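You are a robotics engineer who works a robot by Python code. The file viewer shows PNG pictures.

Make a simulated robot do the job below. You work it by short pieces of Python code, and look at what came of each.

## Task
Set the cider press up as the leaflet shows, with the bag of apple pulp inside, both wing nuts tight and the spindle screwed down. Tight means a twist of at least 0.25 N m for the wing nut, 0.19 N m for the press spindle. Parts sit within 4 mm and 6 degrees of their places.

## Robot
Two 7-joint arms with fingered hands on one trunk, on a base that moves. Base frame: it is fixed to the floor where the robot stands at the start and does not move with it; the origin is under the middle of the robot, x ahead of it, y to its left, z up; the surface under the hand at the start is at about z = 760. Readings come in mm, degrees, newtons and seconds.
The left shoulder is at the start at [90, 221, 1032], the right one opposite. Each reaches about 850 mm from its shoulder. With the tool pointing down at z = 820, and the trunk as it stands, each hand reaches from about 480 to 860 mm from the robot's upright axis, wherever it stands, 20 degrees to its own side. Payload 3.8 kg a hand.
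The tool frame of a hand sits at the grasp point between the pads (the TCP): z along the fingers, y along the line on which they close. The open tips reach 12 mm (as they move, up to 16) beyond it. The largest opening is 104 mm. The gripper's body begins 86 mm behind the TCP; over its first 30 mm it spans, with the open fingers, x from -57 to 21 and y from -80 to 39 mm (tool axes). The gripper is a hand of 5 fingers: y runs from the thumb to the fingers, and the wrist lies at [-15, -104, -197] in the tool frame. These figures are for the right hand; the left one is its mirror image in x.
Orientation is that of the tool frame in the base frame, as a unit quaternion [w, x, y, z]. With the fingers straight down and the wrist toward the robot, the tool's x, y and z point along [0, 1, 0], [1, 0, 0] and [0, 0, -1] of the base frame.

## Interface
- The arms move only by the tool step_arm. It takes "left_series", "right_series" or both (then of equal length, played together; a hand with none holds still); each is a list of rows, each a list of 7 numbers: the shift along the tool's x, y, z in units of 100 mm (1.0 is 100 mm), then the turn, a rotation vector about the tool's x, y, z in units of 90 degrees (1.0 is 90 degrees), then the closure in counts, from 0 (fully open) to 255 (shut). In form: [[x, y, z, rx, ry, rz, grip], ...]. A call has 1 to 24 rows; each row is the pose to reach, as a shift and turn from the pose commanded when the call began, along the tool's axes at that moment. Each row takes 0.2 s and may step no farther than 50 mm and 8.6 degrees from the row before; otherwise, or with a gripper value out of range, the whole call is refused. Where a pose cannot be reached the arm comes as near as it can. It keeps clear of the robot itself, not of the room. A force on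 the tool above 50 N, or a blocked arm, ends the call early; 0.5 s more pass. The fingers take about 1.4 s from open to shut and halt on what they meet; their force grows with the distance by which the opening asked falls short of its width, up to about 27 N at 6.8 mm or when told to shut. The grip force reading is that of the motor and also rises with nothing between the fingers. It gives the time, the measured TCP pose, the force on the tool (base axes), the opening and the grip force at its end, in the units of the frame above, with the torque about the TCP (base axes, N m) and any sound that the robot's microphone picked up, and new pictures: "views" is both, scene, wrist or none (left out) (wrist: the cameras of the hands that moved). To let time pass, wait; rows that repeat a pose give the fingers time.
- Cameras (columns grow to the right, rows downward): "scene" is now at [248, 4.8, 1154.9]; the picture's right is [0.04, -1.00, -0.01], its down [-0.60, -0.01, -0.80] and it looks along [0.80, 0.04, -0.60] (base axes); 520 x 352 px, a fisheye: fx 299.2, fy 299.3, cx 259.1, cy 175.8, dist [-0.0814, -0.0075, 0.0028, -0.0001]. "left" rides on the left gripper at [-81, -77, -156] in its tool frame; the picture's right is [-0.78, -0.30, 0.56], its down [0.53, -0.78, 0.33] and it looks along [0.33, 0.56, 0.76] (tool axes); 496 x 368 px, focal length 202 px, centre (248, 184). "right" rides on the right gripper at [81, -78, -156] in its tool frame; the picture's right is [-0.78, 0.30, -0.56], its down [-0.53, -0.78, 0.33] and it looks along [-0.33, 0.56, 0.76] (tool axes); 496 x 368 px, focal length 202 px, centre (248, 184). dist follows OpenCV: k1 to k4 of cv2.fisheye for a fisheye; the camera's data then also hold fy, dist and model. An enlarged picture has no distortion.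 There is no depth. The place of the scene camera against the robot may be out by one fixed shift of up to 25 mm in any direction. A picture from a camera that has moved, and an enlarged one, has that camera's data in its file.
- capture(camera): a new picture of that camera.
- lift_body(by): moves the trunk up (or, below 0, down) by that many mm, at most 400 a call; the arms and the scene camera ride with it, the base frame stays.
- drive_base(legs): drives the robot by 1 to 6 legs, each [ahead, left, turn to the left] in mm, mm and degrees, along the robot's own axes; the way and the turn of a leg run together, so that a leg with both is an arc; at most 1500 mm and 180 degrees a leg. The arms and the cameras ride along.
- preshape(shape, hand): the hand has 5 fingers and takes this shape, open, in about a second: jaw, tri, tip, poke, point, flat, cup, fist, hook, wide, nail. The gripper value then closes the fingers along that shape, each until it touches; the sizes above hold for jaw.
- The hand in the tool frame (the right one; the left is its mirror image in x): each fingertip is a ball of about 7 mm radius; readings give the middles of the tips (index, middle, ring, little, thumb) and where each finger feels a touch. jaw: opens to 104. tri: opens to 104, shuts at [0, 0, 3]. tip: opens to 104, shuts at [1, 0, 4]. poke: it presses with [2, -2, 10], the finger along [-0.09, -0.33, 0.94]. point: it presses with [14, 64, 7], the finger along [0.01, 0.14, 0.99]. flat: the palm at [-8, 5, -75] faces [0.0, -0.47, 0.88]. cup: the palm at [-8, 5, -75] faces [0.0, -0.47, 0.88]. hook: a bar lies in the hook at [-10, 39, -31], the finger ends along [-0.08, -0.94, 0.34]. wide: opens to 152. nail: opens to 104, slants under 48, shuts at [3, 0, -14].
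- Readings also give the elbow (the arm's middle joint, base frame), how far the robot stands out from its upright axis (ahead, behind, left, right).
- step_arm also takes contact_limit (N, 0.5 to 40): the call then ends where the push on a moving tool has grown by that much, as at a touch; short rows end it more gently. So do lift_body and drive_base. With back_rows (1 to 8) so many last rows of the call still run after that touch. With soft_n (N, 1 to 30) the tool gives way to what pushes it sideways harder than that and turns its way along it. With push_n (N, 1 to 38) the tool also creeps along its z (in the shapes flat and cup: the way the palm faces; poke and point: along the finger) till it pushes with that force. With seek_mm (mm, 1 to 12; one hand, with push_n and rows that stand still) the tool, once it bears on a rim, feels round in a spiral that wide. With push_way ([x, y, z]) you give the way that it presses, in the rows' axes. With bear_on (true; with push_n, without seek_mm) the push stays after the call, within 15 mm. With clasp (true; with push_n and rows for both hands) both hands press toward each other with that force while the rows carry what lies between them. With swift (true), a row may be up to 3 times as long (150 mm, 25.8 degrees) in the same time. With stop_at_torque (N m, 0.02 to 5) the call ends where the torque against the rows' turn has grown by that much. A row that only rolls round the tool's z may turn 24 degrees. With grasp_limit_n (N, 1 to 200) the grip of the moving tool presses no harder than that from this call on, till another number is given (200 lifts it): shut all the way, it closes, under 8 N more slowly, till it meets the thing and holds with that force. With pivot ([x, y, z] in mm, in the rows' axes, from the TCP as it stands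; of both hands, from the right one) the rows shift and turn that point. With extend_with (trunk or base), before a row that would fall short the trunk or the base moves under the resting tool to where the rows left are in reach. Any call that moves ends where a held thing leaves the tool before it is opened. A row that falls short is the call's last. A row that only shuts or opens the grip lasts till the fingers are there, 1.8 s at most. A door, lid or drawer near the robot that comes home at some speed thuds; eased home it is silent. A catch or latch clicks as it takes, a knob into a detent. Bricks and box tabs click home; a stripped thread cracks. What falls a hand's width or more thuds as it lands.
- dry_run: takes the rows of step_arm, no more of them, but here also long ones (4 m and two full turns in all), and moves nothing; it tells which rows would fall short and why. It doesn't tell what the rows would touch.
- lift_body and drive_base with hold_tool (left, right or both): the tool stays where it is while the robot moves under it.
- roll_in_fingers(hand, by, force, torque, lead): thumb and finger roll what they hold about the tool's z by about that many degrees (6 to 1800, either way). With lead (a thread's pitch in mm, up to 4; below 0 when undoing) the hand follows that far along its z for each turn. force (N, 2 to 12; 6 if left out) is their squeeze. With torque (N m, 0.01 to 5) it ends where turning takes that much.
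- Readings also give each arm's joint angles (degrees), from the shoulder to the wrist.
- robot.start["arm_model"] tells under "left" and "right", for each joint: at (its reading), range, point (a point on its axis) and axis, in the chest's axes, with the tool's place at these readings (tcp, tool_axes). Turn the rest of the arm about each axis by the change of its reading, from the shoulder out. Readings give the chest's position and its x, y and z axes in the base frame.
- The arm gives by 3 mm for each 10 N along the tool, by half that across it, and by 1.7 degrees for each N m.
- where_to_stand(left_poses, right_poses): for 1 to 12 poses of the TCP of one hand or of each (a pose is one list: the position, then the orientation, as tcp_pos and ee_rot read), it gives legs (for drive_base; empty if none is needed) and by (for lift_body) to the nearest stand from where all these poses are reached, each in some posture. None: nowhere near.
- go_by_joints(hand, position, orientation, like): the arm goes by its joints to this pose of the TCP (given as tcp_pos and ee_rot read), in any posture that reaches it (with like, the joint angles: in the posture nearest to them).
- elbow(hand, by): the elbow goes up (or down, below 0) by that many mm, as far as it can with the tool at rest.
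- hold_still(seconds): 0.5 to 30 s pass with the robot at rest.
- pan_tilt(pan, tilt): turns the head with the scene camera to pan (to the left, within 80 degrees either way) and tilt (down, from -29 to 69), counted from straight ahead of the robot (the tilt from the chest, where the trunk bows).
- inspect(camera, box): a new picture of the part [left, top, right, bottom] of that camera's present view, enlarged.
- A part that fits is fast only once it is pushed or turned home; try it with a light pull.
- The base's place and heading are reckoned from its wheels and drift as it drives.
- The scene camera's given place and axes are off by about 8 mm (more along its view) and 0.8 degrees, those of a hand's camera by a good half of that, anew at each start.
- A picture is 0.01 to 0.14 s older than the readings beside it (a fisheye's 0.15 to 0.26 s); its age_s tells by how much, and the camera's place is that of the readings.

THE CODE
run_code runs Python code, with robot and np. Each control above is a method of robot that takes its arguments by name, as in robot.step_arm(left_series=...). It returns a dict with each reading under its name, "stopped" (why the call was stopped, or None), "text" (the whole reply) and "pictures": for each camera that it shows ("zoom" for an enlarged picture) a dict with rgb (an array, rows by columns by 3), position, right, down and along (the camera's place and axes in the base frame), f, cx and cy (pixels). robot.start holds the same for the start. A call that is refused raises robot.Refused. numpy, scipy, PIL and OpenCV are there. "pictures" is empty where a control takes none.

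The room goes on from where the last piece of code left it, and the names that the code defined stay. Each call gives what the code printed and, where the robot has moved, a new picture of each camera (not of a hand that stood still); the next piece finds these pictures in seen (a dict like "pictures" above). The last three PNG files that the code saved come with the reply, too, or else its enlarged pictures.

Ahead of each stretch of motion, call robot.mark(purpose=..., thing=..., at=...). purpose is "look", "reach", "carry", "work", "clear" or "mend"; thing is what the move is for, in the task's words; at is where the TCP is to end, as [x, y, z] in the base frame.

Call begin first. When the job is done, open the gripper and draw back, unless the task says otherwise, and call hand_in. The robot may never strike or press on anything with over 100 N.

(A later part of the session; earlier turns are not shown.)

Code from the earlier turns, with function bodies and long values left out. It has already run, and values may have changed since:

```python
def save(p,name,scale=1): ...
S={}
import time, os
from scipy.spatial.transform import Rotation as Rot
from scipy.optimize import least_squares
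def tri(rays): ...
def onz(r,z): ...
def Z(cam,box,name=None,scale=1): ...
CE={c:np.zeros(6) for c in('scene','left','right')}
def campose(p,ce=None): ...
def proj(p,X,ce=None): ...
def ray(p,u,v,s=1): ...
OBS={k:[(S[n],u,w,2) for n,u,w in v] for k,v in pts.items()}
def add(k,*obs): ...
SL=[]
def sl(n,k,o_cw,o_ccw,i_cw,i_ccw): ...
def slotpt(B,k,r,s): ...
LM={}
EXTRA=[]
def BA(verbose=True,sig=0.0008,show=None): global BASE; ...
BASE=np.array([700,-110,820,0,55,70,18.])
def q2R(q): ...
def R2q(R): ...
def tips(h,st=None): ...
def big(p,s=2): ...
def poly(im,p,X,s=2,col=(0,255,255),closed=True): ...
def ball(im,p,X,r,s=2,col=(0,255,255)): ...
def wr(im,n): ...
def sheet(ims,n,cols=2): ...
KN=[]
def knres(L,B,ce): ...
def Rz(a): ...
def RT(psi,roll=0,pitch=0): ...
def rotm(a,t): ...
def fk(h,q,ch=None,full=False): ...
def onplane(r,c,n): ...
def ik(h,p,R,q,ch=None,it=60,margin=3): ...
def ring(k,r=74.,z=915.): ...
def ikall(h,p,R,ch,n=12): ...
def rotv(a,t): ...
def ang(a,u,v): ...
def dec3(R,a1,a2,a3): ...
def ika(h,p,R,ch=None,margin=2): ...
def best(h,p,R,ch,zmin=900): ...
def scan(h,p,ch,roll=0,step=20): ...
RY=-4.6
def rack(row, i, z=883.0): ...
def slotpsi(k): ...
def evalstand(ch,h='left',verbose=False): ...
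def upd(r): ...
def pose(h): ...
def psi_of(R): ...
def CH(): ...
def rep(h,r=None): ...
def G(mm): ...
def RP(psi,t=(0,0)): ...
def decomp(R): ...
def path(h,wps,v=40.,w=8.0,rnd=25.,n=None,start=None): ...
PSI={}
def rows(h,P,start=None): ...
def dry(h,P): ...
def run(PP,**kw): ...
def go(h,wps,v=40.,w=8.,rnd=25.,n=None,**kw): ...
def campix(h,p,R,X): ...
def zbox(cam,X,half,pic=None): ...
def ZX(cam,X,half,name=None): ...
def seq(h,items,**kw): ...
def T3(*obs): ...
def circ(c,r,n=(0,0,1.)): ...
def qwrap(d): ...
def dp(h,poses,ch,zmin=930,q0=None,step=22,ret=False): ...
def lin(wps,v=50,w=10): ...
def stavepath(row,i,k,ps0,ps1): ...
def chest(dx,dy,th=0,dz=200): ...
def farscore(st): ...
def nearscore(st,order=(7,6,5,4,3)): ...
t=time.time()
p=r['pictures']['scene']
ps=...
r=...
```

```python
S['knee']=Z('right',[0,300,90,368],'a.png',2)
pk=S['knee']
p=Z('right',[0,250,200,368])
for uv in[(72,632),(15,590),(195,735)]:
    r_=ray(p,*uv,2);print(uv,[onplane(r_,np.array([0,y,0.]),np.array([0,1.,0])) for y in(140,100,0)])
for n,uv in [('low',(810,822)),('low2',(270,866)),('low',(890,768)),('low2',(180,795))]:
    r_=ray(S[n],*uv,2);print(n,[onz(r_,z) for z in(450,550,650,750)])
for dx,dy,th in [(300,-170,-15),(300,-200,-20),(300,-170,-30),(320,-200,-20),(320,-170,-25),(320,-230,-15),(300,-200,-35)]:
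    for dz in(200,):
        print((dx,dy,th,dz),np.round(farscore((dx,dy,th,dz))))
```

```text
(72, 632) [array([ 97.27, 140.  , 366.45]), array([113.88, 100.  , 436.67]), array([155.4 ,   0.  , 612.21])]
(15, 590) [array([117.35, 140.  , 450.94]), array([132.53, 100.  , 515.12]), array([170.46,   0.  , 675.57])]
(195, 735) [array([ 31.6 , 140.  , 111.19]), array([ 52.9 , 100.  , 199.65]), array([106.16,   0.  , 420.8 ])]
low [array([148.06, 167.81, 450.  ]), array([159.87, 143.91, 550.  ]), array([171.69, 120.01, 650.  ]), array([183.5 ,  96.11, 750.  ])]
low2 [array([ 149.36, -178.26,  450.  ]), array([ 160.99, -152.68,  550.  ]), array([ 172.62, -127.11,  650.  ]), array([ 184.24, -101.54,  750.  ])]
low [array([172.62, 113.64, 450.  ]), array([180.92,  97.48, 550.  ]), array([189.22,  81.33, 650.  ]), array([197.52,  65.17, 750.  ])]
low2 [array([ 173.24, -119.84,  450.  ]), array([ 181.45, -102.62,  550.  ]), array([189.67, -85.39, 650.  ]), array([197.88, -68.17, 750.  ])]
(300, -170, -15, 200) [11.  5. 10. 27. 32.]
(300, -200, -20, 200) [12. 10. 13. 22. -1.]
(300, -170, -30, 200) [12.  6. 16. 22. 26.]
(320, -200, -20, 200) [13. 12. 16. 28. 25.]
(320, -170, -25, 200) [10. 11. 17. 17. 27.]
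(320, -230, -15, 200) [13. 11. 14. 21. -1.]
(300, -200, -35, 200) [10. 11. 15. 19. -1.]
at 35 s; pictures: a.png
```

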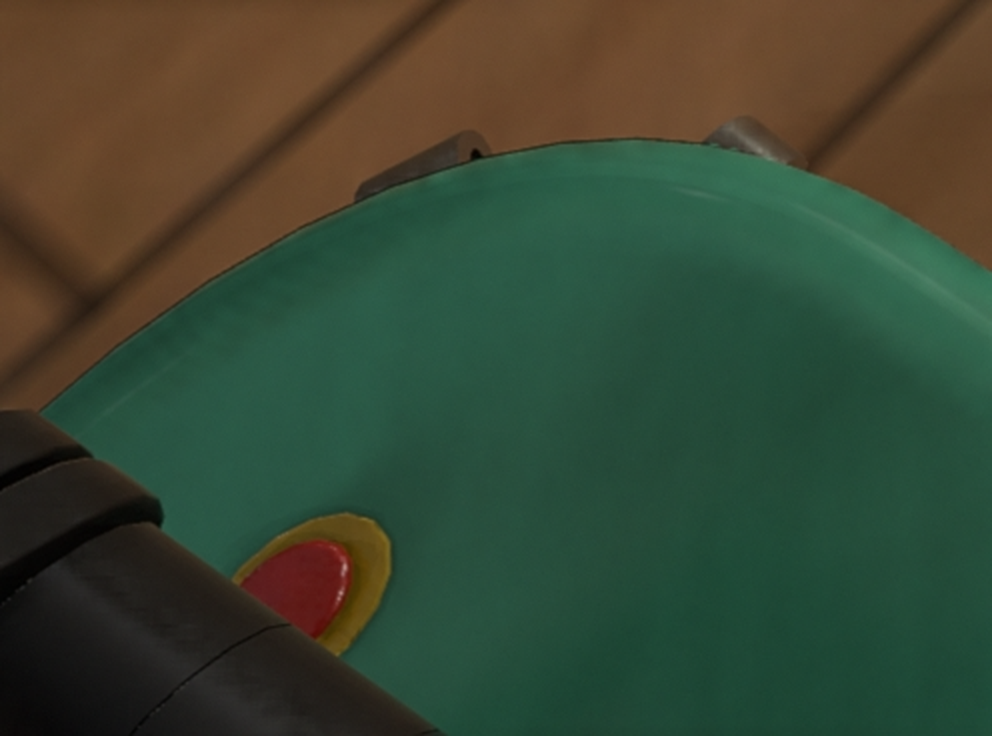

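```python
for st in [(305,-185,-22,200),(305,-180,-20,200),(305,-190,-25,200),(305,-175,-25,200)]:
    print(st,np.round(farscore(st)))
    ch=chest(*st);print('  F5 elbow',ika('left',rack(0,4),RT(RY),ch)[0][:1,3])
pR,RR_=pose('right');st=(305,-182,-22)
print(campix('right',Rz(st[2])@pR+[st[0],st[1],0],Rz(st[2])@RR_,[757,-165,850]))
pL,RL_=pose('left');print(Rz(st[2])@pL+[st[0],st[1],0])
np.set_printoptions(precision=0);print(dp('left',stavepath(0,0,8,RY,-254),chest(305,-182,-22,200),ret=True));np.set_printoptions(precision=2)
```

```text
(305, -185, -22, 200) [12. 10. 15. 28. 30.]
  F5 elbow [31.74]
(305, -180, -20, 200) [13.  9. 14. 24. 32.]
  F5 elbow [34.26]
(305, -190, -25, 200) [ 9. 11. 16. 27. 27.]
  F5 elbow [28.66]
(305, -175, -25, 200) [11. 11. 15. 28. 30.]
  F5 elbow [39.44]
[ 17.57 188.91]
[ 911.86  -73.43 1092.  ]
[[  -1.   22.   51.   98. -145.   78.  154.  461.  135.  988.]
 [   4.   22.   53.  102. -148.   87.  153.  483.  128.  990.]
 [   7.   25.   54.  104. -148.   94.  155.  502.  135.  999.]
 [  12.   29.   54.  106. -148.  101.  157.  524.  144. 1013.]
 [   6.   33.   52.  106. -136.  100.  155.  508.  169. 1021.]
 [   3.   36.   51.  105. -128.  100.  151.  503.  182. 1028.]
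 [   1.   39.   49.  104. -120.  100.  146.  500.  194. 1037.]
 [  -1.   42.   46.  103. -113.   99.  141.  500.  206. 1048.]
 [  -2.   46.   43.  101. -106.   99.  136.  503.  217. 1060.]
 [  -2.   50.   38.  100.  -99.   99.  131.  509.  227. 1074.]
 [  -1.   54.   33.   98.  -93.   99.  125.  518.  234. 1089.]
 [   1.   58.   27.   96.  -87.   99.  119.  529.  240. 1105.]
 [   6.   62.   18.   95.  -82.  100.  113.  543.  242. 1121.]
 [  13.   65.    8.   93.  -77.  100.  107.  558.  242. 1139.]
 [  25.   71.  -11.   92.  -70.   98.  100.  575.  244. 1169.]
 [  42.   73.  -31.   90.  -66.   99.   93.  593.  235. 1187.]
 [  61.   72.  -53.   89.  -63.  100.   86.  612.  224. 1205.]
 [  76.   69.  -72.   87.  -60.  101.   79.  630.  208. 1222.]
 [  88.   65.  -86.   86.  -57.  102.   72.  647.  190. 1240.]
 [ 101.   59. -104.   84.  -52.  101.   63.  662.  167. 1269.]
 [ 106.   53. -111.   83.  -50.  102.   56.  674.  142. 1285.]
 [ 113.   46. -122.   82.  -46.  101.   47.  682.  111. 1312.]
 [ 115.   39. -126.   81.  -45.  101.   39.  688.   82. 1326.]
 [ 117.   33. -130.   80.  -45.  101.   32.  690.   52. 1339.]
 [ 119.   27. -133.   80.  -44.  101.   24.  688.   23. 1351.]
 [ 118.   23. -132.   79.  -47.  102.   18.  687.    1. 1353.]
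 [ 120.   17. -135.   79.  -47.  101.   10.  680.  -26. 1365.]
 [ 121.   13. -134.   78.  -50.  101.    3.  676.  -45. 1367.]
 [ 121.    9. -133.   79.  -53.  101.   -3.  670.  -63. 1371.]
 [ 113.   11. -129.   78.  -60.  100.    0.  684.  -60. 1334.]
 [ 109.    9. -131.   76.  -61.   96.    0.  687.  -70. 1312.]
 [ 104.    8. -133.   72.  -63.   93.   -0.  689.  -80. 1286.]]
at 35 s; pictures: none, as the robot has not moved
```

```python
def dp(h,poses,ch,zmin=930,br=None,step=22,ret=False,q0=None):
    prev=None;hist=[]
    for i,(p,R) in enumerate(poses):
        q,el,mg=ika(h,np.array(p,float),R,ch,0);ok=el[:,2]>zmin
        if br is not None and i==0: ok&=(q[:,5]*br>0)&(q[:,1]<100)
        if q0 is not None and i==0: ok&=qwrap(q-np.array(q0))<step
        q,el,mg=q[ok],el[ok],mg[ok]
        if len(q)==0: return (-1,i) if not ret else None
        if prev is None: val=mg.copy();bp=None
        else:
            D=qwrap(q[:,None]-prev[0][None]);V=np.where(D<step,prev[1][None]-D*1e-3,-1);bp=V.argmax(1);val=np.minimum(V.max(1),mg)
        if val.max()<0: return (-1,i) if not ret else None
        prev=(q,val);hist.append((q,el,bp))
    if ret:
        j=prev[1].argmax();out=[]
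        for q,el,bp in hist[::-1]:
            out.append(np.r_[q[j],el[j]]);j=bp[j] if bp is not None else 0
        return np.array(out[::-1])
    return prev[1].max(),None
def farscore(st,br=None,ks=(8,9,0,1,2)):
    ch=chest(*st);return [dp('left',stavepath(0,i,k,RY,(slotpsi(k)+30)%360-390 ),ch,br=br)[0] for i,k in enumerate(ks)]
t=time.time()
for st in [(305,-182,-22,200),(305,-150,-35,200),(305,-100,-45,200),(305,-182,-22,300),(305,-130,-35,300),(305,-200,-10,200),(305,-182,-22,150)]:
    print(st,np.round(farscore(st,-1)),np.round(farscore(st,1)),'k8 ccw',round(dp('left',stavepath(0,0,8,RY,slotpsi(8)),chest(*st),br=-1)[0]),'k8 rev',[round(dp('left',stavepath(0,0,8,RY+s,slotpsi(8)-180),chest(*st),br=-1)[0]) for s in(180,-180)])
print(time.time()-t)
```

```text
(305, -182, -22, 200) [-1.  8. 14. 21. 28.] [12. 10. 14. 28. 32.] k8 ccw -1 k8 rev [5, -1]
(305, -150, -35, 200) [ 2.  5.  5. 12. 23.] [ 2.  5.  7. 12. 23.] k8 ccw -1 k8 rev [2, -1]
(305, -100, -45, 200) [-1. -1.  3. 14. 19.] [-1.  2. 10. 19. 19.] k8 ccw -1 k8 rev [-1, -1]
(305, -182, -22, 300) [17. -1. 14. 30. -1.] [17. -1. 14. 30. -1.] k8 ccw -1 k8 rev [-1, -1]
(305, -130, -35, 300) [-1.  9. 22. 28. 30.] [15. 17. 24. 28. 30.] k8 ccw -1 k8 rev [8, -1]
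(305, -200, -10, 200) [-1. -1.  8. 23. -1.] [11.  5.  9. 25. -1.] k8 ccw -1 k8 rev [-1, -1]
(305, -182, -22, 150) [-1.  7. 10. 13. 23.] [ 7.  7. 10. 13. 33.] k8 ccw -1 k8 rev [-1, -1]
14.830790996551514
at 35 s; pictures: none, as the robot has not moved
```

```python
def lin(wps,v=50,w=10,roll=0):
    out=[(np.array(wps[0][0],float),RT(wps[0][1],roll))]
    for (a,pa),(b,pb) in zip(wps[:-1],wps[1:]):
        a=np.array(a,float);b=np.array(b,float);n=int(np.ceil(max(np.linalg.norm(b-a)/v,abs(pb-pa)/w,1)))
        out+=[(a+(b-a)*t,RT(pa+(pb-pa)*t,roll)) for t in np.linspace(0,1,n+1)[1:]]
    return out
def stavepath(row,i,k,ps0,ps1,roll=0):
    a=rack(row,i);b=ring(k)
    return lin([(a,ps0),(a+[0,0,140],ps0),(b+[0,0,130],ps1),(b,ps1)],roll=roll)
cw=lambda k:(slotpsi(k)+30)%360-390
t=time.time()
for st in [(305,-182,-22,200),(305,-150,-20,200),(305,-120,-20,200)]:
    ch=chest(*st);print(st)
    for roll in(0,15,25,35): print('  roll',roll,[round(dp('left',stavepath(0,i,k,RY,cw(k),roll),ch,br=-1)[0]) for i,k in enumerate((8,9,0,1,2))],[round(dp('left',stavepath(1,i,k,RY,slotpsi(k),roll),ch,br=-1)[0]) for i,k in enumerate((7,6,5,4,3))])
print(time.time()-t)
```

```text
(305, -182, -22, 200)
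  roll 0 [-1, 8, 14, 21, 28] [4, 3, -1, -1, -1]
  roll 15 [-1, 2, 19, 24, 24] [14, 9, -1, -1, 2]
  roll 25 [-1, -1, 17, 29, 17] [11, 12, -1, -1, -1]
  roll 35 [-1, -1, 16, 25, 11] [-1, 9, 2, -1, -1]
(305, -150, -20, 200)
  roll 0 [-1, 6, 13, 27, 32] [7, 6, -1, -1, 14]
  roll 15 [6, -1, 18, 33, 24] [2, 13, 1, -1, 5]
  roll 25 [2, 5, 20, 29, 17] [10, -1, 4, -1, -1]
  roll 35 [-1, -1, 18, 23, 11] [4, 5, 1, -1, -1]
(305, -120, -20, 200)
  roll 0 [-1, 2, 11, 27, 35] [-1, 9, -1, -1, 15]
  roll 15 [-1, -1, 18, 34, 23] [6, 10, 4, -1, 6]
  roll 25 [-1, -1, 20, 26, 15] [4, -1, 5, -1, -1]
  roll 35 [-1, -1, 18, 19, 9] [-1, -1, -1, -1, -1]
20.704705476760864
at 35 s; pictures: none, as the robot has not moved
```

```python
np.set_printoptions(precision=0)
ch=chest(305,-182,-22,200)
for k,roll in[(8,0),(8,25),(9,0)]:
  for z in(915,1045):
    q,el,mg=ika('left',ring(k,z=z),RT(cw(k),roll),ch,0);print(k,roll,z);print(np.c_[q,el,mg][::3])
np.set_printoptions(precision=2)
```

```text
8 0 915
[[  81.   18.  -96.   72.  -96.  114.    4.  696.  -35. 1188.    1.]
 [  89.   16. -108.   72.  -86.  108.    4.  699.  -43. 1220.    7.]
 [  96.   13. -119.   72.  -76.  101.    3.  698.  -56. 1251.   14.]
 [ 102.    9. -130.   72.  -66.   95.    1.  692.  -74. 1278.   17.]
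 [ 107.    4. -140.   72.  -56.   89.   -3.  681.  -94. 1302.    7.]]
8 0 1045
[[ 126.    3. -143.   79.  136.  -95.  172.  650.  -84. 1393.    0.]
 [ 110.   17. -116.   79.  -67.  111.    3.  693.  -36. 1322.    4.]
 [ 117.   13. -126.   79.  -59.  105.   -0.  680.  -51. 1353.   10.]
 [ 123.    8. -136.   79.  -50.   99.   -5.  664.  -69. 1379.   11.]
 [ 128.    1. -146.   79.  -41.   94.  -10.  643.  -91. 1399.    1.]]
8 25 915
[[  85.   13. -106.   51.  107. -114.  158.  693.  -61. 1202.    1.]
 [  90.   11. -118.   51.  117. -109.  156.  693.  -70. 1222.    6.]
 [  95.    8. -129.   51.  127. -105.  153.  690.  -82. 1241.   10.]
 [  98.    4. -140.   51.  137. -101.  150.  685.  -96. 1257.    7.]
 [  87.   12. -110.   51.  -70.  112.  -22.  693.  -64. 1209.    3.]
 [  92.   10. -121.   51.  -60.  108.  -25.  692.  -74. 1229.    7.]
 [  96.    6. -133.   51.  -50.  104.  -28.  689.  -86. 1246.   11.]
 [ 100.    2. -144.   51.  -39.  100.  -31.  683. -102. 1261.    3.]]
8 25 1045
[[ 110.   12. -128.   60.  134. -114.  157.  688.  -60. 1320.    1.]
 [ 115.    7. -139.   60.  143. -110.  152.  678.  -75. 1340.    5.]
 [ 110.   12. -128.   60.  -46.  114.  -23.  688.  -60. 1320.    1.]
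 [ 115.    7. -139.   60.  -37.  110.  -28.  678.  -75. 1340.    5.]]
9 0 915
[[  77.   19.  -86.   55.   92. -115. -158.  693.  -29. 1174.    0.]
 [  83.   19.  -99.   55.  102. -110. -159.  698.  -32. 1198.    5.]
 [  89.   17. -111.   55.  112. -105. -161.  700.  -39. 1220.   10.]
 [  94.   14. -123.   55.  123. -100. -163.  699.  -50. 1242.    9.]
 [  99.   11. -135.   55.  133.  -96. -166.  696.  -64. 1261.    6.]
 [ 103.    6. -146.   55.  144.  -93. -170.  689.  -82. 1276.    1.]
 [  81.   19.  -95.   55.  -81.  111.   21.  697.  -30. 1190.    4.]
 [  87.   18. -107.   55.  -71.  106.   20.  700.  -36. 1213.    9.]
 [  93.   15. -119.   55.  -61.  102.   18.  700.  -46. 1235.   13.]
 [  97.   12. -131.   55.  -50.   97.   15.  697.  -59. 1255.   16.]
 [ 102.    8. -142.   55.  -40.   94.   11.  692.  -76. 1272.    5.]]
9 0 1045
[[ 102.   21. -109.   62.  120. -115. -156.  702.  -19. 1288.    0.]
 [ 109.   18. -122.   62.  129. -110. -160.  696.  -29. 1314.    5.]
 [ 114.   14. -133.   62.  138. -106. -164.  688.  -43. 1337.    8.]
 [ 119.    9. -144.   62.  148. -102. -169.  677.  -61. 1355.    3.]
 [ 107.   19. -118.   62.  -54.  111.   22.  698.  -25. 1306.    4.]
 [ 112.   16. -129.   62.  -45.  107.   18.  691.  -38. 1330.    8.]
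 [ 117.   11. -140.   62.  -36.  103.   13.  681.  -55. 1350.    7.]]
at 35 s; pictures: none, as the robot has not moved
```

```python
PH=np.radians(np.arange(0,360,3.))
t=time.time()
for st in [(305,-140,-25,300),(305,-150,-30,300),(305,-130,-30,330),(305,-110,-30,330),(305,-150,-25,260),(305,-130,-20,300)]:
    ch=chest(*st)
    print(st,[round(dp('left',stavepath(0,i,k,RY,cw(k)),ch,br=1,step=26)[0]) for i,k in enumerate((8,9,0,1,2))],'F5 q4',ika('left',rack(0,4),RT(RY),ch)[0][:1,3])
print(time.time()-t)
```

```text
(305, -140, -25, 300) [13, -1, -1, 36, 20] F5 q4 [22.42]
(305, -150, -30, 300) [17, 16, 22, 34, -1] F5 q4 []
(305, -130, -30, 330) [15, -1, -1, 37, -1] F5 q4 []
(305, -110, -30, 330) [12, -1, -1, 37, 31] F5 q4 [32.7]
(305, -150, -25, 260) [13, 12, 18, 33, 33] F5 q4 [34.82]
(305, -130, -20, 300) [-1, -1, -1, 35, 24] F5 q4 [26.04]
9.312820196151733
at 35 s; pictures: none, as the robot has not moved
```

```python
t=time.time()
for st in [(305,-40,-10,300),(305,-70,-15,300),(290,-40,-20,300),(305,-70,-10,200),(305,-50,-5,200),(280,-70,-15,200)]:
    ch=chest(*st)
    print(st,[[round(dp('left',stavepath(1,i,k,RY,slotpsi(k)),ch,br=b,step=26)[0]) for i,k in enumerate((7,6,5,4,3))] for b in(-1,1)],'B5 q4',ika('left',rack(1,4),RT(RY),ch)[0][:1,3])
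print(time.time()-t)
```

```text
(305, -40, -10, 300) [[-1, 15, 22, 21, 23], [-1, 15, 6, -1, 21]] B5 q4 [25.55]
(305, -70, -15, 300) [[4, 22, 16, 15, 13], [4, 21, -1, -1, 13]] B5 q4 [15.22]
(290, -40, -20, 300) [[-1, 22, 17, 16, 28], [-1, 22, 10, -1, 21]] B5 q4 [36.05]
(305, -70, -10, 200) [[6, 19, 12, 11, 25], [6, 16, 3, -1, 11]] B5 q4 [50.95]
(305, -50, -5, 200) [[-1, 13, 18, 17, 30], [-1, 13, 7, -1, 12]] B5 q4 [50.36]
(280, -70, -15, 200) [[10, 21, 13, 12, 26], [10, 13, -1, -1, 12]] B5 q4 [45.88]
10.724627017974854
at 35 s; pictures: none, as the robot has not moved
```

```python
def stavepath2(row,i,k,ps0,ps1,zc=1030,roll=0):
    a=rack(row,i);b=ring(k)
    return lin([(a,ps0),(a+[0,0,50],ps0),(a+[-30,-20,zc-883],ps0+0.15*(ps1-ps0)),(b*[1,1,0]+[0,0,zc],ps1),(b,ps1)],roll=roll)
t=time.time()
for st in [(305,-182,-22,200),(305,-150,-25,200),(305,-120,-25,200),(305,-100,-20,200),(305,-100,-30,200),(305,-150,-25,260)]:
    ch=chest(*st)
    print(st,'rev',[[round(dp('left',stavepath2(0,i,k,RY-180,slotpsi(k)-180 if k>4 else slotpsi(k)+180),ch,br=b,step=26)[0]) for i,k in enumerate((8,9,0))] for b in(-1,1)],
     'norm',[[round(dp('left',stavepath(0,i,k,RY,cw(k)),ch,br=b,step=26)[0]) for i,k in enumerate((8,9,0,1,2))] for b in(-1,1)])
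print(time.time()-t)
```

```text
(305, -182, -22, 200) rev [[-1, -1, -1], [1, -1, -1]] norm [[-1, 9, 15, 24, 31], [13, 10, 15, 28, 32]]
(305, -150, -25, 200) rev [[-1, -1, -1], [1, -1, -1]] norm [[-1, 9, 16, 24, 30], [12, 10, 16, 24, 30]]
(305, -120, -25, 200) rev [[-1, -1, -1], [3, -1, -1]] norm [[-1, 7, 15, 26, 31], [10, 8, 15, 21, 26]]
(305, -100, -20, 200) rev [[-1, -1, -1], [7, -1, -1]] norm [[3, -1, 10, 27, 34], [7, -1, 11, 19, 32]]
(305, -100, -30, 200) rev [[-1, -1, -1], [-1, -1, -1]] norm [[-1, 9, 16, 24, 27], [9, 9, 16, 20, 25]]
(305, -150, -25, 260) rev [[-1, -1, -1], [9, -1, -1]] norm [[15, 3, 18, 31, 33], [13, 12, 18, 33, 33]]
18.371118545532227
at 35 s; pictures: none, as the robot has not moved
```

```python
t=time.time()
for st in [(280,-70,-15,200),(305,-100,-15,200),(305,-130,-15,200),(305,-170,-24,200),(280,-130,-20,200),(305,-100,-25,200)]:
    ch=chest(*st)
    print(st,[[round(dp('left',stavepath(0,i,8,RY,slotpsi(8),roll),ch,br=-1,step=26)[0]) for roll in(-30,-15,0,15,30)] for i in(0,)],'k7',[round(dp('left',stavepath(1,0,7,RY,slotpsi(7),roll),ch,br=-1,step=26)[0]) for roll in(-15,0,15)])
print(time.time()-t)
```

```text
(280, -70, -15, 200) [[-1, -1, -1, -1, -1]] k7 [4, 10, -1]
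(305, -100, -15, 200) [[-1, -1, 4, -1, -1]] k7 [-1, 12, 8]
(305, -130, -15, 200) [[-1, -1, 4, 2, -1]] k7 [-1, 11, 13]
(305, -170, -24, 200) [[-1, -1, -1, -1, -1]] k7 [-1, 1, 14]
(280, -130, -20, 200) [[-1, -1, 4, -1, -1]] k7 [-1, 11, 13]
(305, -100, -25, 200) [[-1, -1, -1, -1, -1]] k7 [-1, 7, 13]
7.61804461479187
at 35 s; pictures: none, as the robot has not moved
```

```python
S['pre_s']=ZX('scene',[757,-165,830],45);
robot.mark(purpose='reach',thing='staves',at=[853,245,950])
r=upd(robot.drive_base(legs=[[337,-97.5,-24]]));print(r['text'])
```

```text
time_s: 42.6
left_tcp_pos: [896.4, -54.5, 1091.5]
left_ee_rot: [0.0, 0.878, 0.479, 0.003]
left_force: [0.4, 0.3, -0.2]
left_ft_torque: [0.03, -0.01, 0.02]
left_opening: 31.8
left_grip_force: 0.1
left_shape: tri
left_fingertips: [[-8.7, 22.3, 4.0], [9.4, 22.6, 4.9], [25.0, -6.7, -56.6], [36.2, -7.6, -61.6], [-0.5, -24.2, 2.8]]
left_joint angles: [66.0, 73.1, -52.9, 105.6, 72.9, -68.0, 20.4]
left_elbow: [596.0, 252.4, 1217.1]
right_tcp_pos: [525.4, -687.1, 1190.8]
right_ee_rot: [-0.092, 0.76, 0.603, 0.222]
right_force: [-0.4, 0.7, -1.0]
right_ft_torque: [-0.04, 0.0, 0.0]
right_opening: 0.1
right_grip_force: 0.0
right_shape: poke
right_fingertips: [[2.4, 0.3, 2.9], [-8.9, -3.7, -47.2], [-25.2, -7.0, -56.7], [-37.2, -8.4, -62.1], [6.1, -3.6, -41.6]]
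right_joint angles: [169.3, 107.3, -137.0, 105.1, -75.7, 76.5, -172.3]
right_elbow: [119.4, -637.3, 1180.1]
trunk travel left (down, up): [-324.0, 133.0]
robot x, y, heading: [288.1, -154.2, -22.6]
stands out: [584.0, 331.0, 565.0, 568.0]
chest position: [273.9, -150.1, 1252.3]
chest axes: [[0.9219, -0.3844, -0.0481], [0.3849, 0.923, 0.0], [0.0444, -0.0186, 0.9988]]
head pan, tilt: [27.9, 54.0]
stops so far: 1
stopped in leg 1: the robot was blocked (the scanner: something stands in the base's way); the commanded pose is now the measured one
at 43 s; pictures: scene, right, left, 183_zoom.png
```

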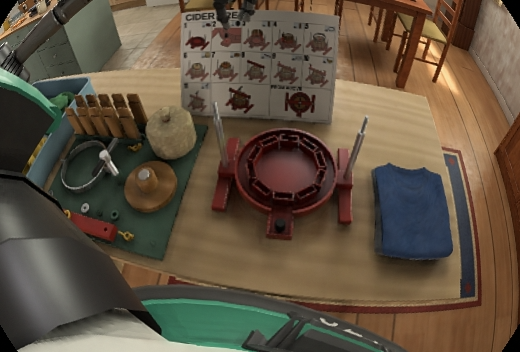

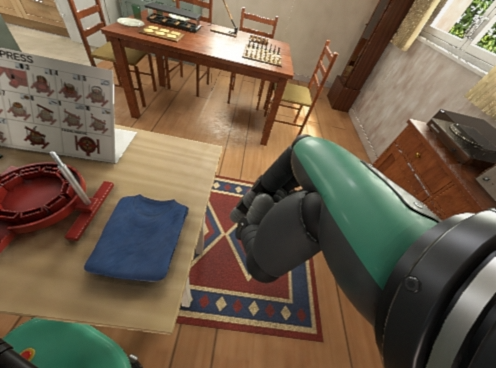

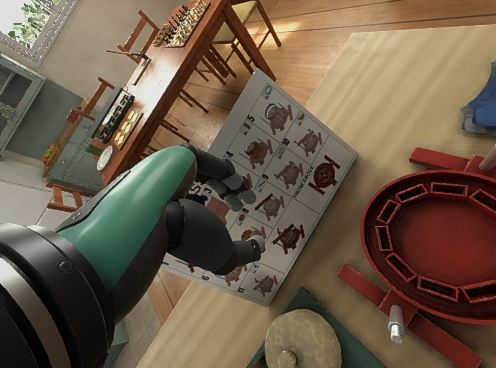

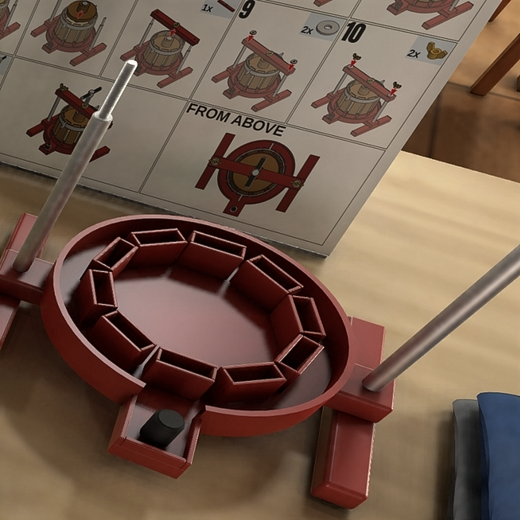

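```python
for p in S.values(): p.setdefault('ep',0)
EPOCH=1;SCK='scene1'
CE['scene1']=CE['scene'].copy()
S.pop('pre_s');S.pop('down')
def Z(cam,box,name=None,scale=1):
    r=robot.inspect(camera=cam,box=[int(round(b)) for b in box]); p=r['pictures']['zoom']; p['cam']=SCK if cam=='scene' else cam;p['ep']=EPOCH
    if name: save(p,name,scale)
    return p
def zbox(cam,X,half):
    p=robot.capture(camera=cam)['pictures'][cam];p['cam']=SCK if cam=='scene' else cam;p['ep']=EPOCH
    uv=proj(p,np.array(X,float));H,W=p['rgb'].shape[:2];hx=half;hy=half if cam=='scene' else half*368/496
    b=np.array([uv[0]-hx,uv[1]-hy,uv[0]+hx,uv[1]+hy]);b[[0,2]]+=max(0,-b[0])-max(0,b[2]-W);b[[1,3]]+=max(0,-b[1])-max(0,b[3]-H)
    return b
S['A_s']=Z('scene',[230,120,342,240],'a.png',2);S['A_l']=Z('left',[350,150,496,345],'b.png',2);S['A_s2']=Z('scene',[55,85,200,230],'c.png',2)
ch=CH();print([round(dp('left',stavepath(0,i,k,RY,cw(k)),ch,br=b,step=26)[0]) for b in(-1,1) for i,k in enumerate((8,9,0,1,2))],ika('left',rack(0,4),RT(RY),ch)[0][:1,3])
```

```text
[-1, 5, 12, 26, 34, 11, 6, 12, 28, 37] [41.24]
at 43 s; pictures: a.png, b.png, c.png
```

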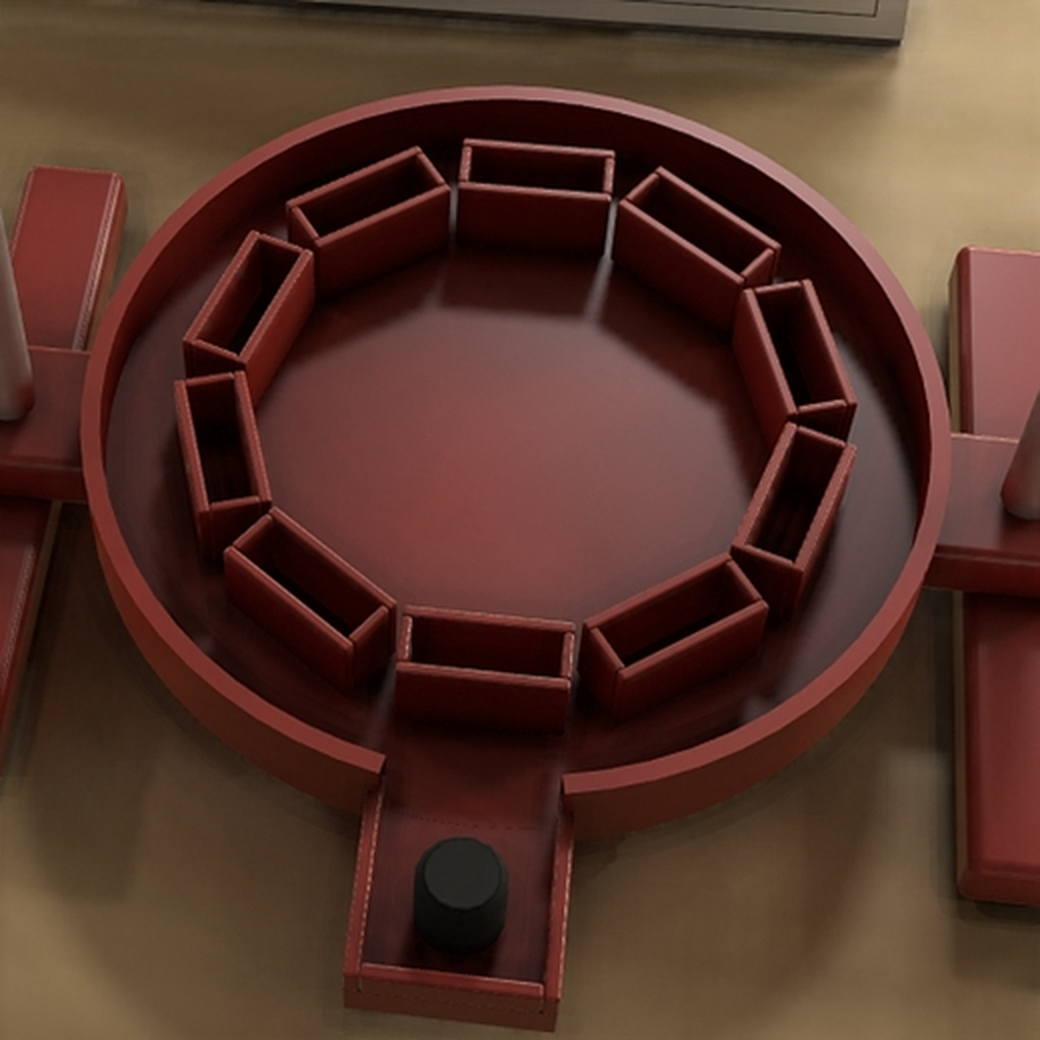

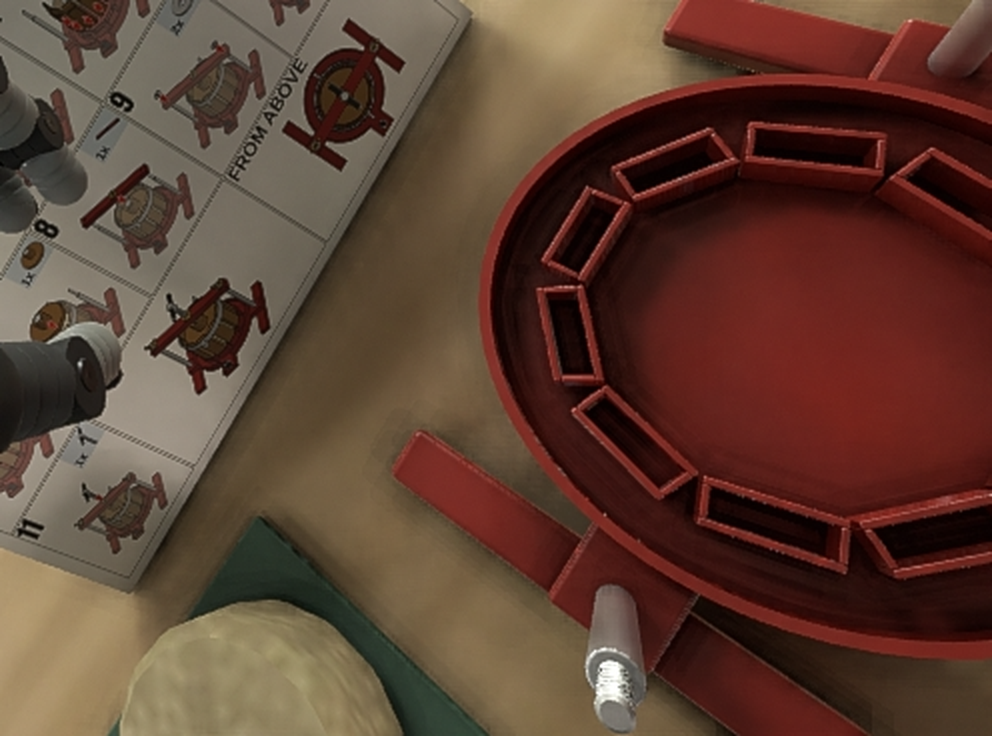

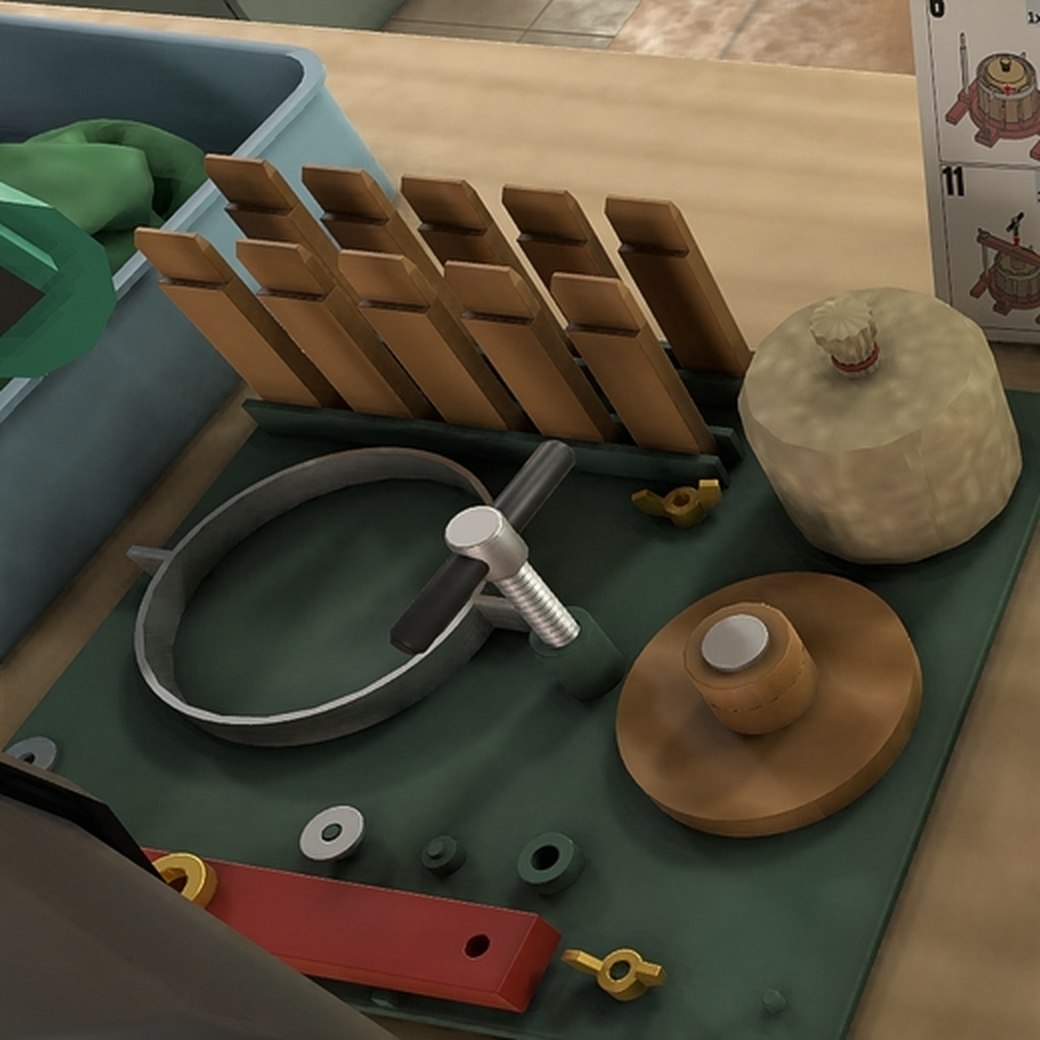

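```python
sl('A_s',0,(615,151),(465,138),(611,197),(459,184));sl('A_s',1,(418,146),(287,203),(451,188),(315,248));sl('A_s',2,(252,231),(183,341),(314,251),(245,362))
sl('A_s',3,(175,381),(198,516),(244,371),(272,504));sl('A_s',4,(224,550),(350,647),(273,508),(397,603));sl('A_s',5,(397,667),(571,686),(404,604),(577,623))
sl('A_s',6,(619,680),(768,602),(583,624),(731,553));sl('A_s',7,(803,570),(857,445),(732,545),(789,421));sl('A_s',8,(858,403),(808,279),(789,417),(742,289));sl('A_s',9,(781,245),(660,166),(745,285),(619,205))
sl('A_l',2,(572,410),(661,498),(606,386),(697,473));sl('A_l',3,(696,524),(848,571),(702,476),(850,519));sl('A_l',1,(538,287),(554,383),(583,285),(604,383))
sl('A_l',0,(588,187),(542,262),(632,204),(585,281));sl('A_l',9,(713,128),(612,168),(739,160),(633,202));sl('A_l',8,(886,132),(749,121),(882,174),(744,160))
add('matFR',('A_l',259,516));add('postLtop',('A_l',615,713))
for k,uv in dict(F1tR=(610,280),F1tL=(557,273),F2tR=(503,267),F3tR=(399,254),F4tR=(293,244),F5tR=(189,233),B1tR=(668,203),B2tR=(564,192),B3tR=(462,181),B4tR=(360,170),B5tR=(259,160),spindle=(472,526),plate=(735,641),nutB=(682,498),nutA=(620,969),beamholeR=(478,945),washA=(332,832),pegW=(436,849),beamc1=(537,913)).items(): add(k,('A_s2',*uv))
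add('plugH',('A_s',463,873),('s7',502,505),('r7',517,367),('r9',343,508),('s6',525,441),('r6',478,298))
EP={0:np.zeros(3)}
def campose(p,ce=None,ep=None):
    e=(CE[p['cam']] if ce is None else ce)
    if '_R' not in p:
        R=np.stack([p['right'],p['down'],p['along']],1);U,_,Vt=np.linalg.svd(R);p['_R']=U@Vt
    R=p['_R'];o=np.array(p['position'],float)+R@e[:3];R=R@Rot.from_rotvec(e[3:]).as_matrix()
    k=p.get('ep',EPOCH)
    if k!=EPOCH:
        d=(ep or EP)[k];c,s=np.cos(d[2]),np.sin(d[2]);M=np.array([[c,-s,0],[s,c,0],[0,0,1]]);C=np.array([700,0,0.])
        o=M@(o-C)+C+[d[0],d[1],0];R=M@R
    return o,R
KNT=[] # fingertips in a picture's own epoch
def BA(show=None,sig=0.0009,verbose=True):
    global BASE
    names=[k for k in OBS if len(OBS[k])>1]
    for k in names:
        if k not in LM: LM[k]=tri([ray(p,u,v,s) for p,u,v,s in OBS[k]])[0]
    cams=list(CE);eps=list(EP);nc=6*len(cams);ne=nc+3*len(eps);nb=ne+7
    pics={}
    for i,k in enumerate(names):
        for p,u,v,s in OBS[k]: pics.setdefault(id(p),dict(p=p,L=[],S=[]))['L'].append((i,(u/s-p['cx'])/p['f'],(v/s-p['cy'])/p['f']))
    for p,k,rr,ss,u,v,s in SL: pics.setdefault(id(p),dict(p=p,L=[],S=[]))['S'].append((k,rr,ss,(u/s-p['cx'])/p['f'],(v/s-p['cy'])/p['f']))
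    for g in pics.values():
        g['L']=np.array(g['L']).reshape(-1,3);g['S']=np.array(g['S']).reshape(-1,5);g['a']=np.r_[g['L'][:,1:],g['S'][:,3:]];g['w']=1/np.sqrt(1+(g['a']**2).sum(1))[:,None]/sig/g['p'].get('w',1)
    x0=np.concatenate([CE[c] for c in cams]+[EP[e] for e in eps]+[BASE]+[LM[k] for k in names])
    def un(x): return {c:x[6*i:6*i+6] for i,c in enumerate(cams)},{e:x[nc+3*i:nc+3*i+3] for i,e in enumerate(eps)},x[ne:nb],x[nb:].reshape(-1,3)
    def f(x,det=False):
        ce,ep,B,L=un(x);r=[];D={}
        for c in cams: r+=[ce[c][:3]/(14 if c.startswith('scene') else 4.),ce[c][3:]/np.radians(.6 if c.startswith('scene') else .4)]
        for e in eps: r.append(ep[e]/[15,15,.03])
        for g in pics.values():
            o,R=campose(g['p'],ce[g['p']['cam']],ep);Sx=g['S'];a=B[3]+np.radians(36*Sx[:,0]);rad=np.where(Sx[:,1]>0,B[5],B[4])
            X=np.r_[L[g['L'][:,0].astype(int)],np.stack([B[0]+rad*np.cos(a)-Sx[:,2]*B[6]*np.sin(a),B[1]+rad*np.sin(a)+Sx[:,2]*B[6]*np.cos(a),0*a+B[2]],1)]
            Y=(X-o)@R;e=(Y[:,:2]/Y[:,2:]-g['a'])*g['w'];n=(e**2).sum(1,keepdims=True);r.append((e/(1+n/9)**.25).ravel())
            if det:
                for (i,_,_),m in zip(g['L'],n): D.setdefault(names[int(i)],[]).append(float(m[0]**.5))
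                if len(Sx): D.setdefault('slots',[]).append(float(n[len(g['L']):].mean()**.5))
        for p,X,u,v,sg in KN:
            a=np.array([(u/2-p['cx'])/p['f'],(v/2-p['cy'])/p['f']]);q=dict(p);q['ep']=EPOCH;o,R=campose(q,ce[p['cam']]);Y=(X-o)@R;r.append((Y[:2]/Y[2]-a)*Y[2]/(1+a@a)**.25/sg)
        Ld=dict(zip(names,L))
        for g in EXTRA: r.append(np.array(g(Ld,B,ce)))
        return D if det else np.concatenate(r)
    sc=np.ones(len(x0))
    for i in range(len(cams)): sc[6*i+3:6*i+6]=.002
    sc[nc+2:ne:3]=.002;sc[ne+3]=.002
    o=least_squares(f,x0,x_scale=sc,max_nfev=12)
    ce,ep,B,L=un(o.x);CE.update(ce);EP.update(ep);BASE=B;LM.update(dict(zip(names,L)));D=f(o.x,True)
    if verbose:
        for c in CE: print(c,CE[c][:3],np.degrees(CE[c][3:]))
        for e in EP: print('epoch',e,EP[e][:2],np.degrees(EP[e][2]))
        print('BASE',B[:3],np.degrees(B[3]),B[4:],'rms',np.sqrt(np.mean(o.fun**2)),'slots',np.array(D['slots']))
        for k in names:
            if show is None or k in show: print(k,LM[k],np.array(D[k]))
for p,*_ in KN: campose(p)
EXTRA[:]=[EXTRA[0],lambda L,B,ce:[(L['plugH'][2]-821.1)/.5]]
t=time.time();BA(show=['plugH','postLtop','postLsh','postRsh','matFR','F1tR','F1tL','F2tR','F3tR','F4tR','F5tR','B1tR','B5tR','nutA','plate','spindle']);print(time.time()-t)
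```

```text
scene [  4.13  14.92 -10.82] [ 0.21 -0.75 -0.34]
left [ 2.    0.53 -1.64] [-0.11 -0.14 -0.67]
right [8.17 6.16 6.58] [ 0.43  0.06 -0.21]
scene1 [ 1.12 13.47 -4.78] [ 0.07 -0.6  -0.23]
epoch 0 [1.49 0.75] 0.42888418202610046
BASE [ 759.79 -163.35  822.27] -1.8975262539595048 [67.32 84.83 20.89] rms 0.9322193537645477 slots [1.14 2.57 1.83 1.85 1.55 1.1  2.55]
nutA [572.85 172.69 779.46] [1.   2.27 1.44 1.58 0.46]
plate [708.22 153.12 822.87] [1.7  0.48 0.72 0.41 1.25]
spindle [718.82 246.89 879.77] [0.66 0.85 1.28 1.37]
postLtop [764.24 -28.19 988.65] [0.48 0.71 0.42]
postLsh [764.07 -28.28 947.  ] [0.36 1.47]
matFR [913.98  51.93 765.65] [0.79 0.58 2.94 1.55]
F1tR [851.13 230.63 894.23] [2.86 0.95 1.44 0.88]
F1tL [857.17 262.6  891.69] [1.36 1.62 0.11]
B1tR [907.37 226.67 892.8 ] [1.07 0.54 0.64]
F2tR [855.43 284.66 894.54] [1.25 1.25 0.14]
F3tR [861.85 339.71 893.12] [0.77 0.88 0.57]
F4tR [864.41 392.26 894.2 ] [0.97 1.15 0.45]
F5tR [866.57 444.15 895.1 ] [2.16 0.21 1.63]
B5tR [923.3  441.84 893.83] [0.56 0.71 0.48]
postRsh [ 753.86 -298.41  947.21] [0.37 2.06 0.87]
plugH [ 625.56 -159.02  820.93] [1.59 1.65 1.67 4.67 2.17 1.9 ]
17.78285551071167
at 43 s; pictures: none, as the robot has not moved
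```

```python
RY=-4.2
def rack(row,i,z=883.):
    u=np.array([np.cos(np.radians(RY)),np.sin(np.radians(RY)),0]);v=np.array([-u[1],u[0],0])
    return np.array([851.8,246.3,z])+v*53.6*i+u*54.8*row
PSI.clear();a=rack(0,4);print(a)
PL=path('left',[(a+[-5,-25,90],RY,None,G(34)),(a+[0,0,36],RY)],v=42)
dry('left',PL+path('left',[(a,RY)],start=PL[-1][:2]))
robot.mark(purpose='reach',thing='stave 1',at=[float(x) for x in a])
r=run({'left':PL})
S['F5l']=ZX('left',a+[0,-30,-20],90,'a.png');S['F5s']=ZX('scene',a,40,'b.png')
```

```text
[867.5  460.12 883.  ]
dry left 17 every row is in reach | left fingertips at the last pose, as now bent (base frame): [[889.0, 453.0, 880.0], [891.0, 469.0, 880.0], [863.0, 488.0, 940.0], [863.0, 499.0, 946.0], [844.0, 464.0, 881.0]]
left t 46.0 p [864.9 462.6 921.9] psi -4.6 tilt [ 0.08 -0.08] F [0.2, -1.1, 0.2] T [0.01, 0.01, 0.01] open 34.1 gf 0.0 q [67.7, 93.5, -101.4, 46.1, 151.7, -39.5, -56.8] stop: None
    left joints allow a turn about the tool's z of: [10.0, -10.0] | stops so far: 1
at 46 s; pictures: scene, left, a.png, b.png
```

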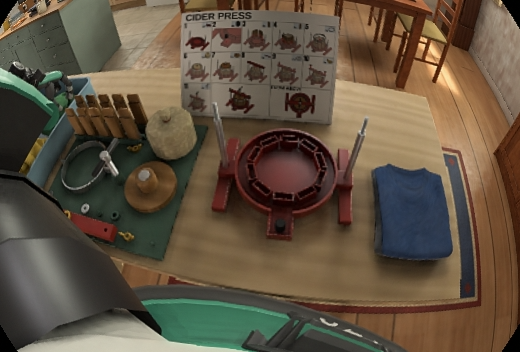

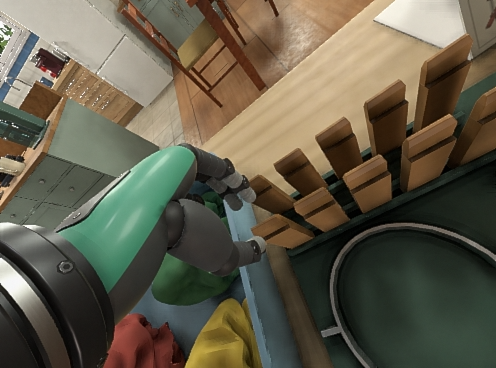

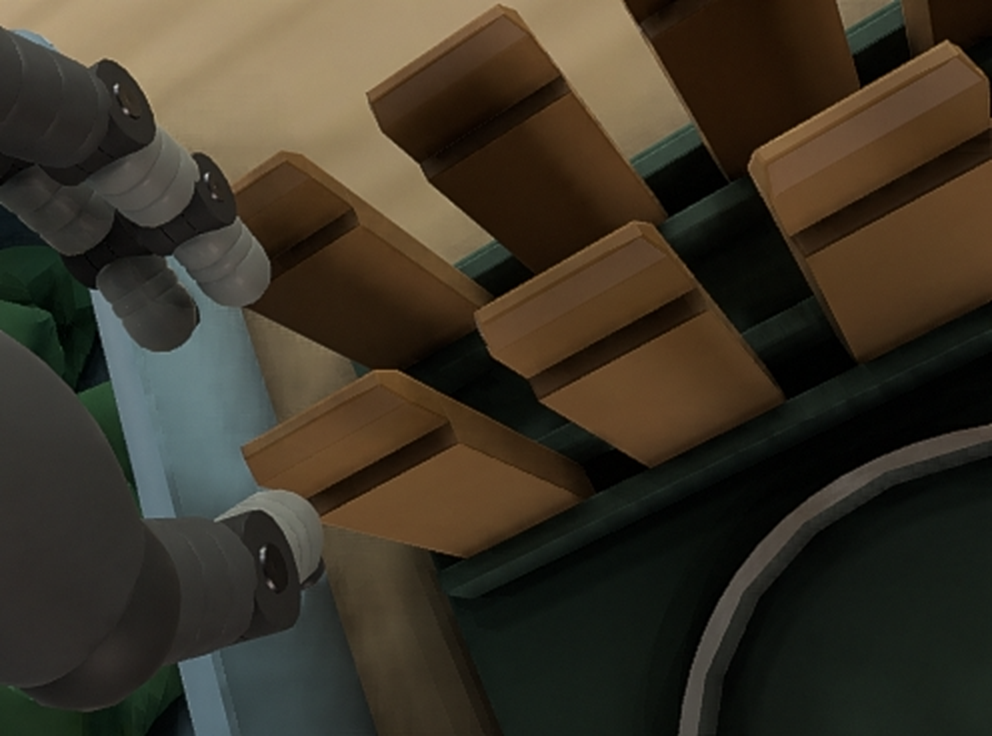

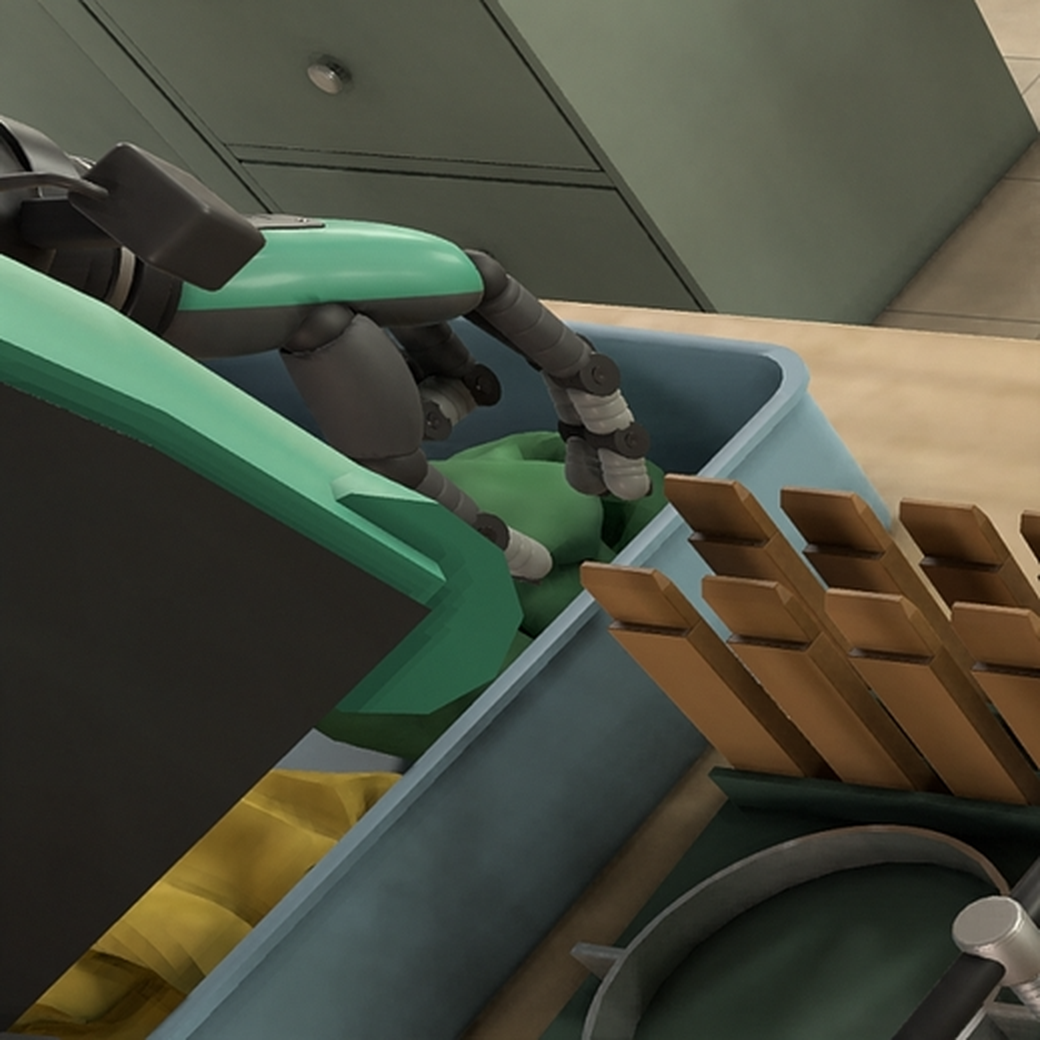

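```python
S['F4l']=ZX('left',rack(0,3)+[0,0,-15],42,'a.png')
for k,(l,s) in dict(F5R=((375,372),(652,570)),F5L=((244,450),(584,563)),F4R=((639,224),(778,582)),F4L=((474,314),(707,576)),F3R=((948,44),(903,596)),F3L=((751,157),(829,589)),B5R=((286,153),(737,482)),B4R=((502,6),(850,493)),B4L=((368,96),(783,488))).items():
    print(k,onz(ray(S['F5l'],*l,2),894),end=' ');T3(('F5l',*l),('F5s',*s))
for k,(l,s) in dict(F5shR=((457,443),(683,637)),F4shR=((705,313),(807,648)),F4shL=((539,403),(727,641))).items(): print(k,end=' ');T3(('F5l',*l),('F5s',*s))
```

```text
F5R [867.72 444.32 894.  ] [867.39 444.08 894.74] [0.02 0.02]
F5L [869.6  475.69 894.  ] [870.05 475.57 893.84] [0.41 0.41]
F4R [863.03 390.15 894.  ] [863.59 389.82 894.41] [0.76 0.76]
F4L [866.26 422.58 894.  ] [867.35 422.67 892.6 ] [0.45 0.45]
F3R [859.42 337.09 894.  ] [860.16 336.71 893.7 ] [0.61 0.61]
F3L [861.89 369.54 894.  ] [862.98 369.18 892.85] [0.58 0.58]
B5R [921.52 439.66 894.  ] [923.11 439.92 892.77] [0.55 0.55]
B4R [917.66 386.14 894.  ] [917.33 386.07 894.87] [0.27 0.27]
B4L [920.23 418.23 894.  ] [921.17 418.4  892.9 ] [0.09 0.09]
F5shR [857.01 443.52 869.28] [0.22 0.22]
F4shR [854.01 390.12 868.46] [1.38 1.38]
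F4shL [855.94 425.09 868.59] [1. 1.]
at 46 s; pictures: a.png
```

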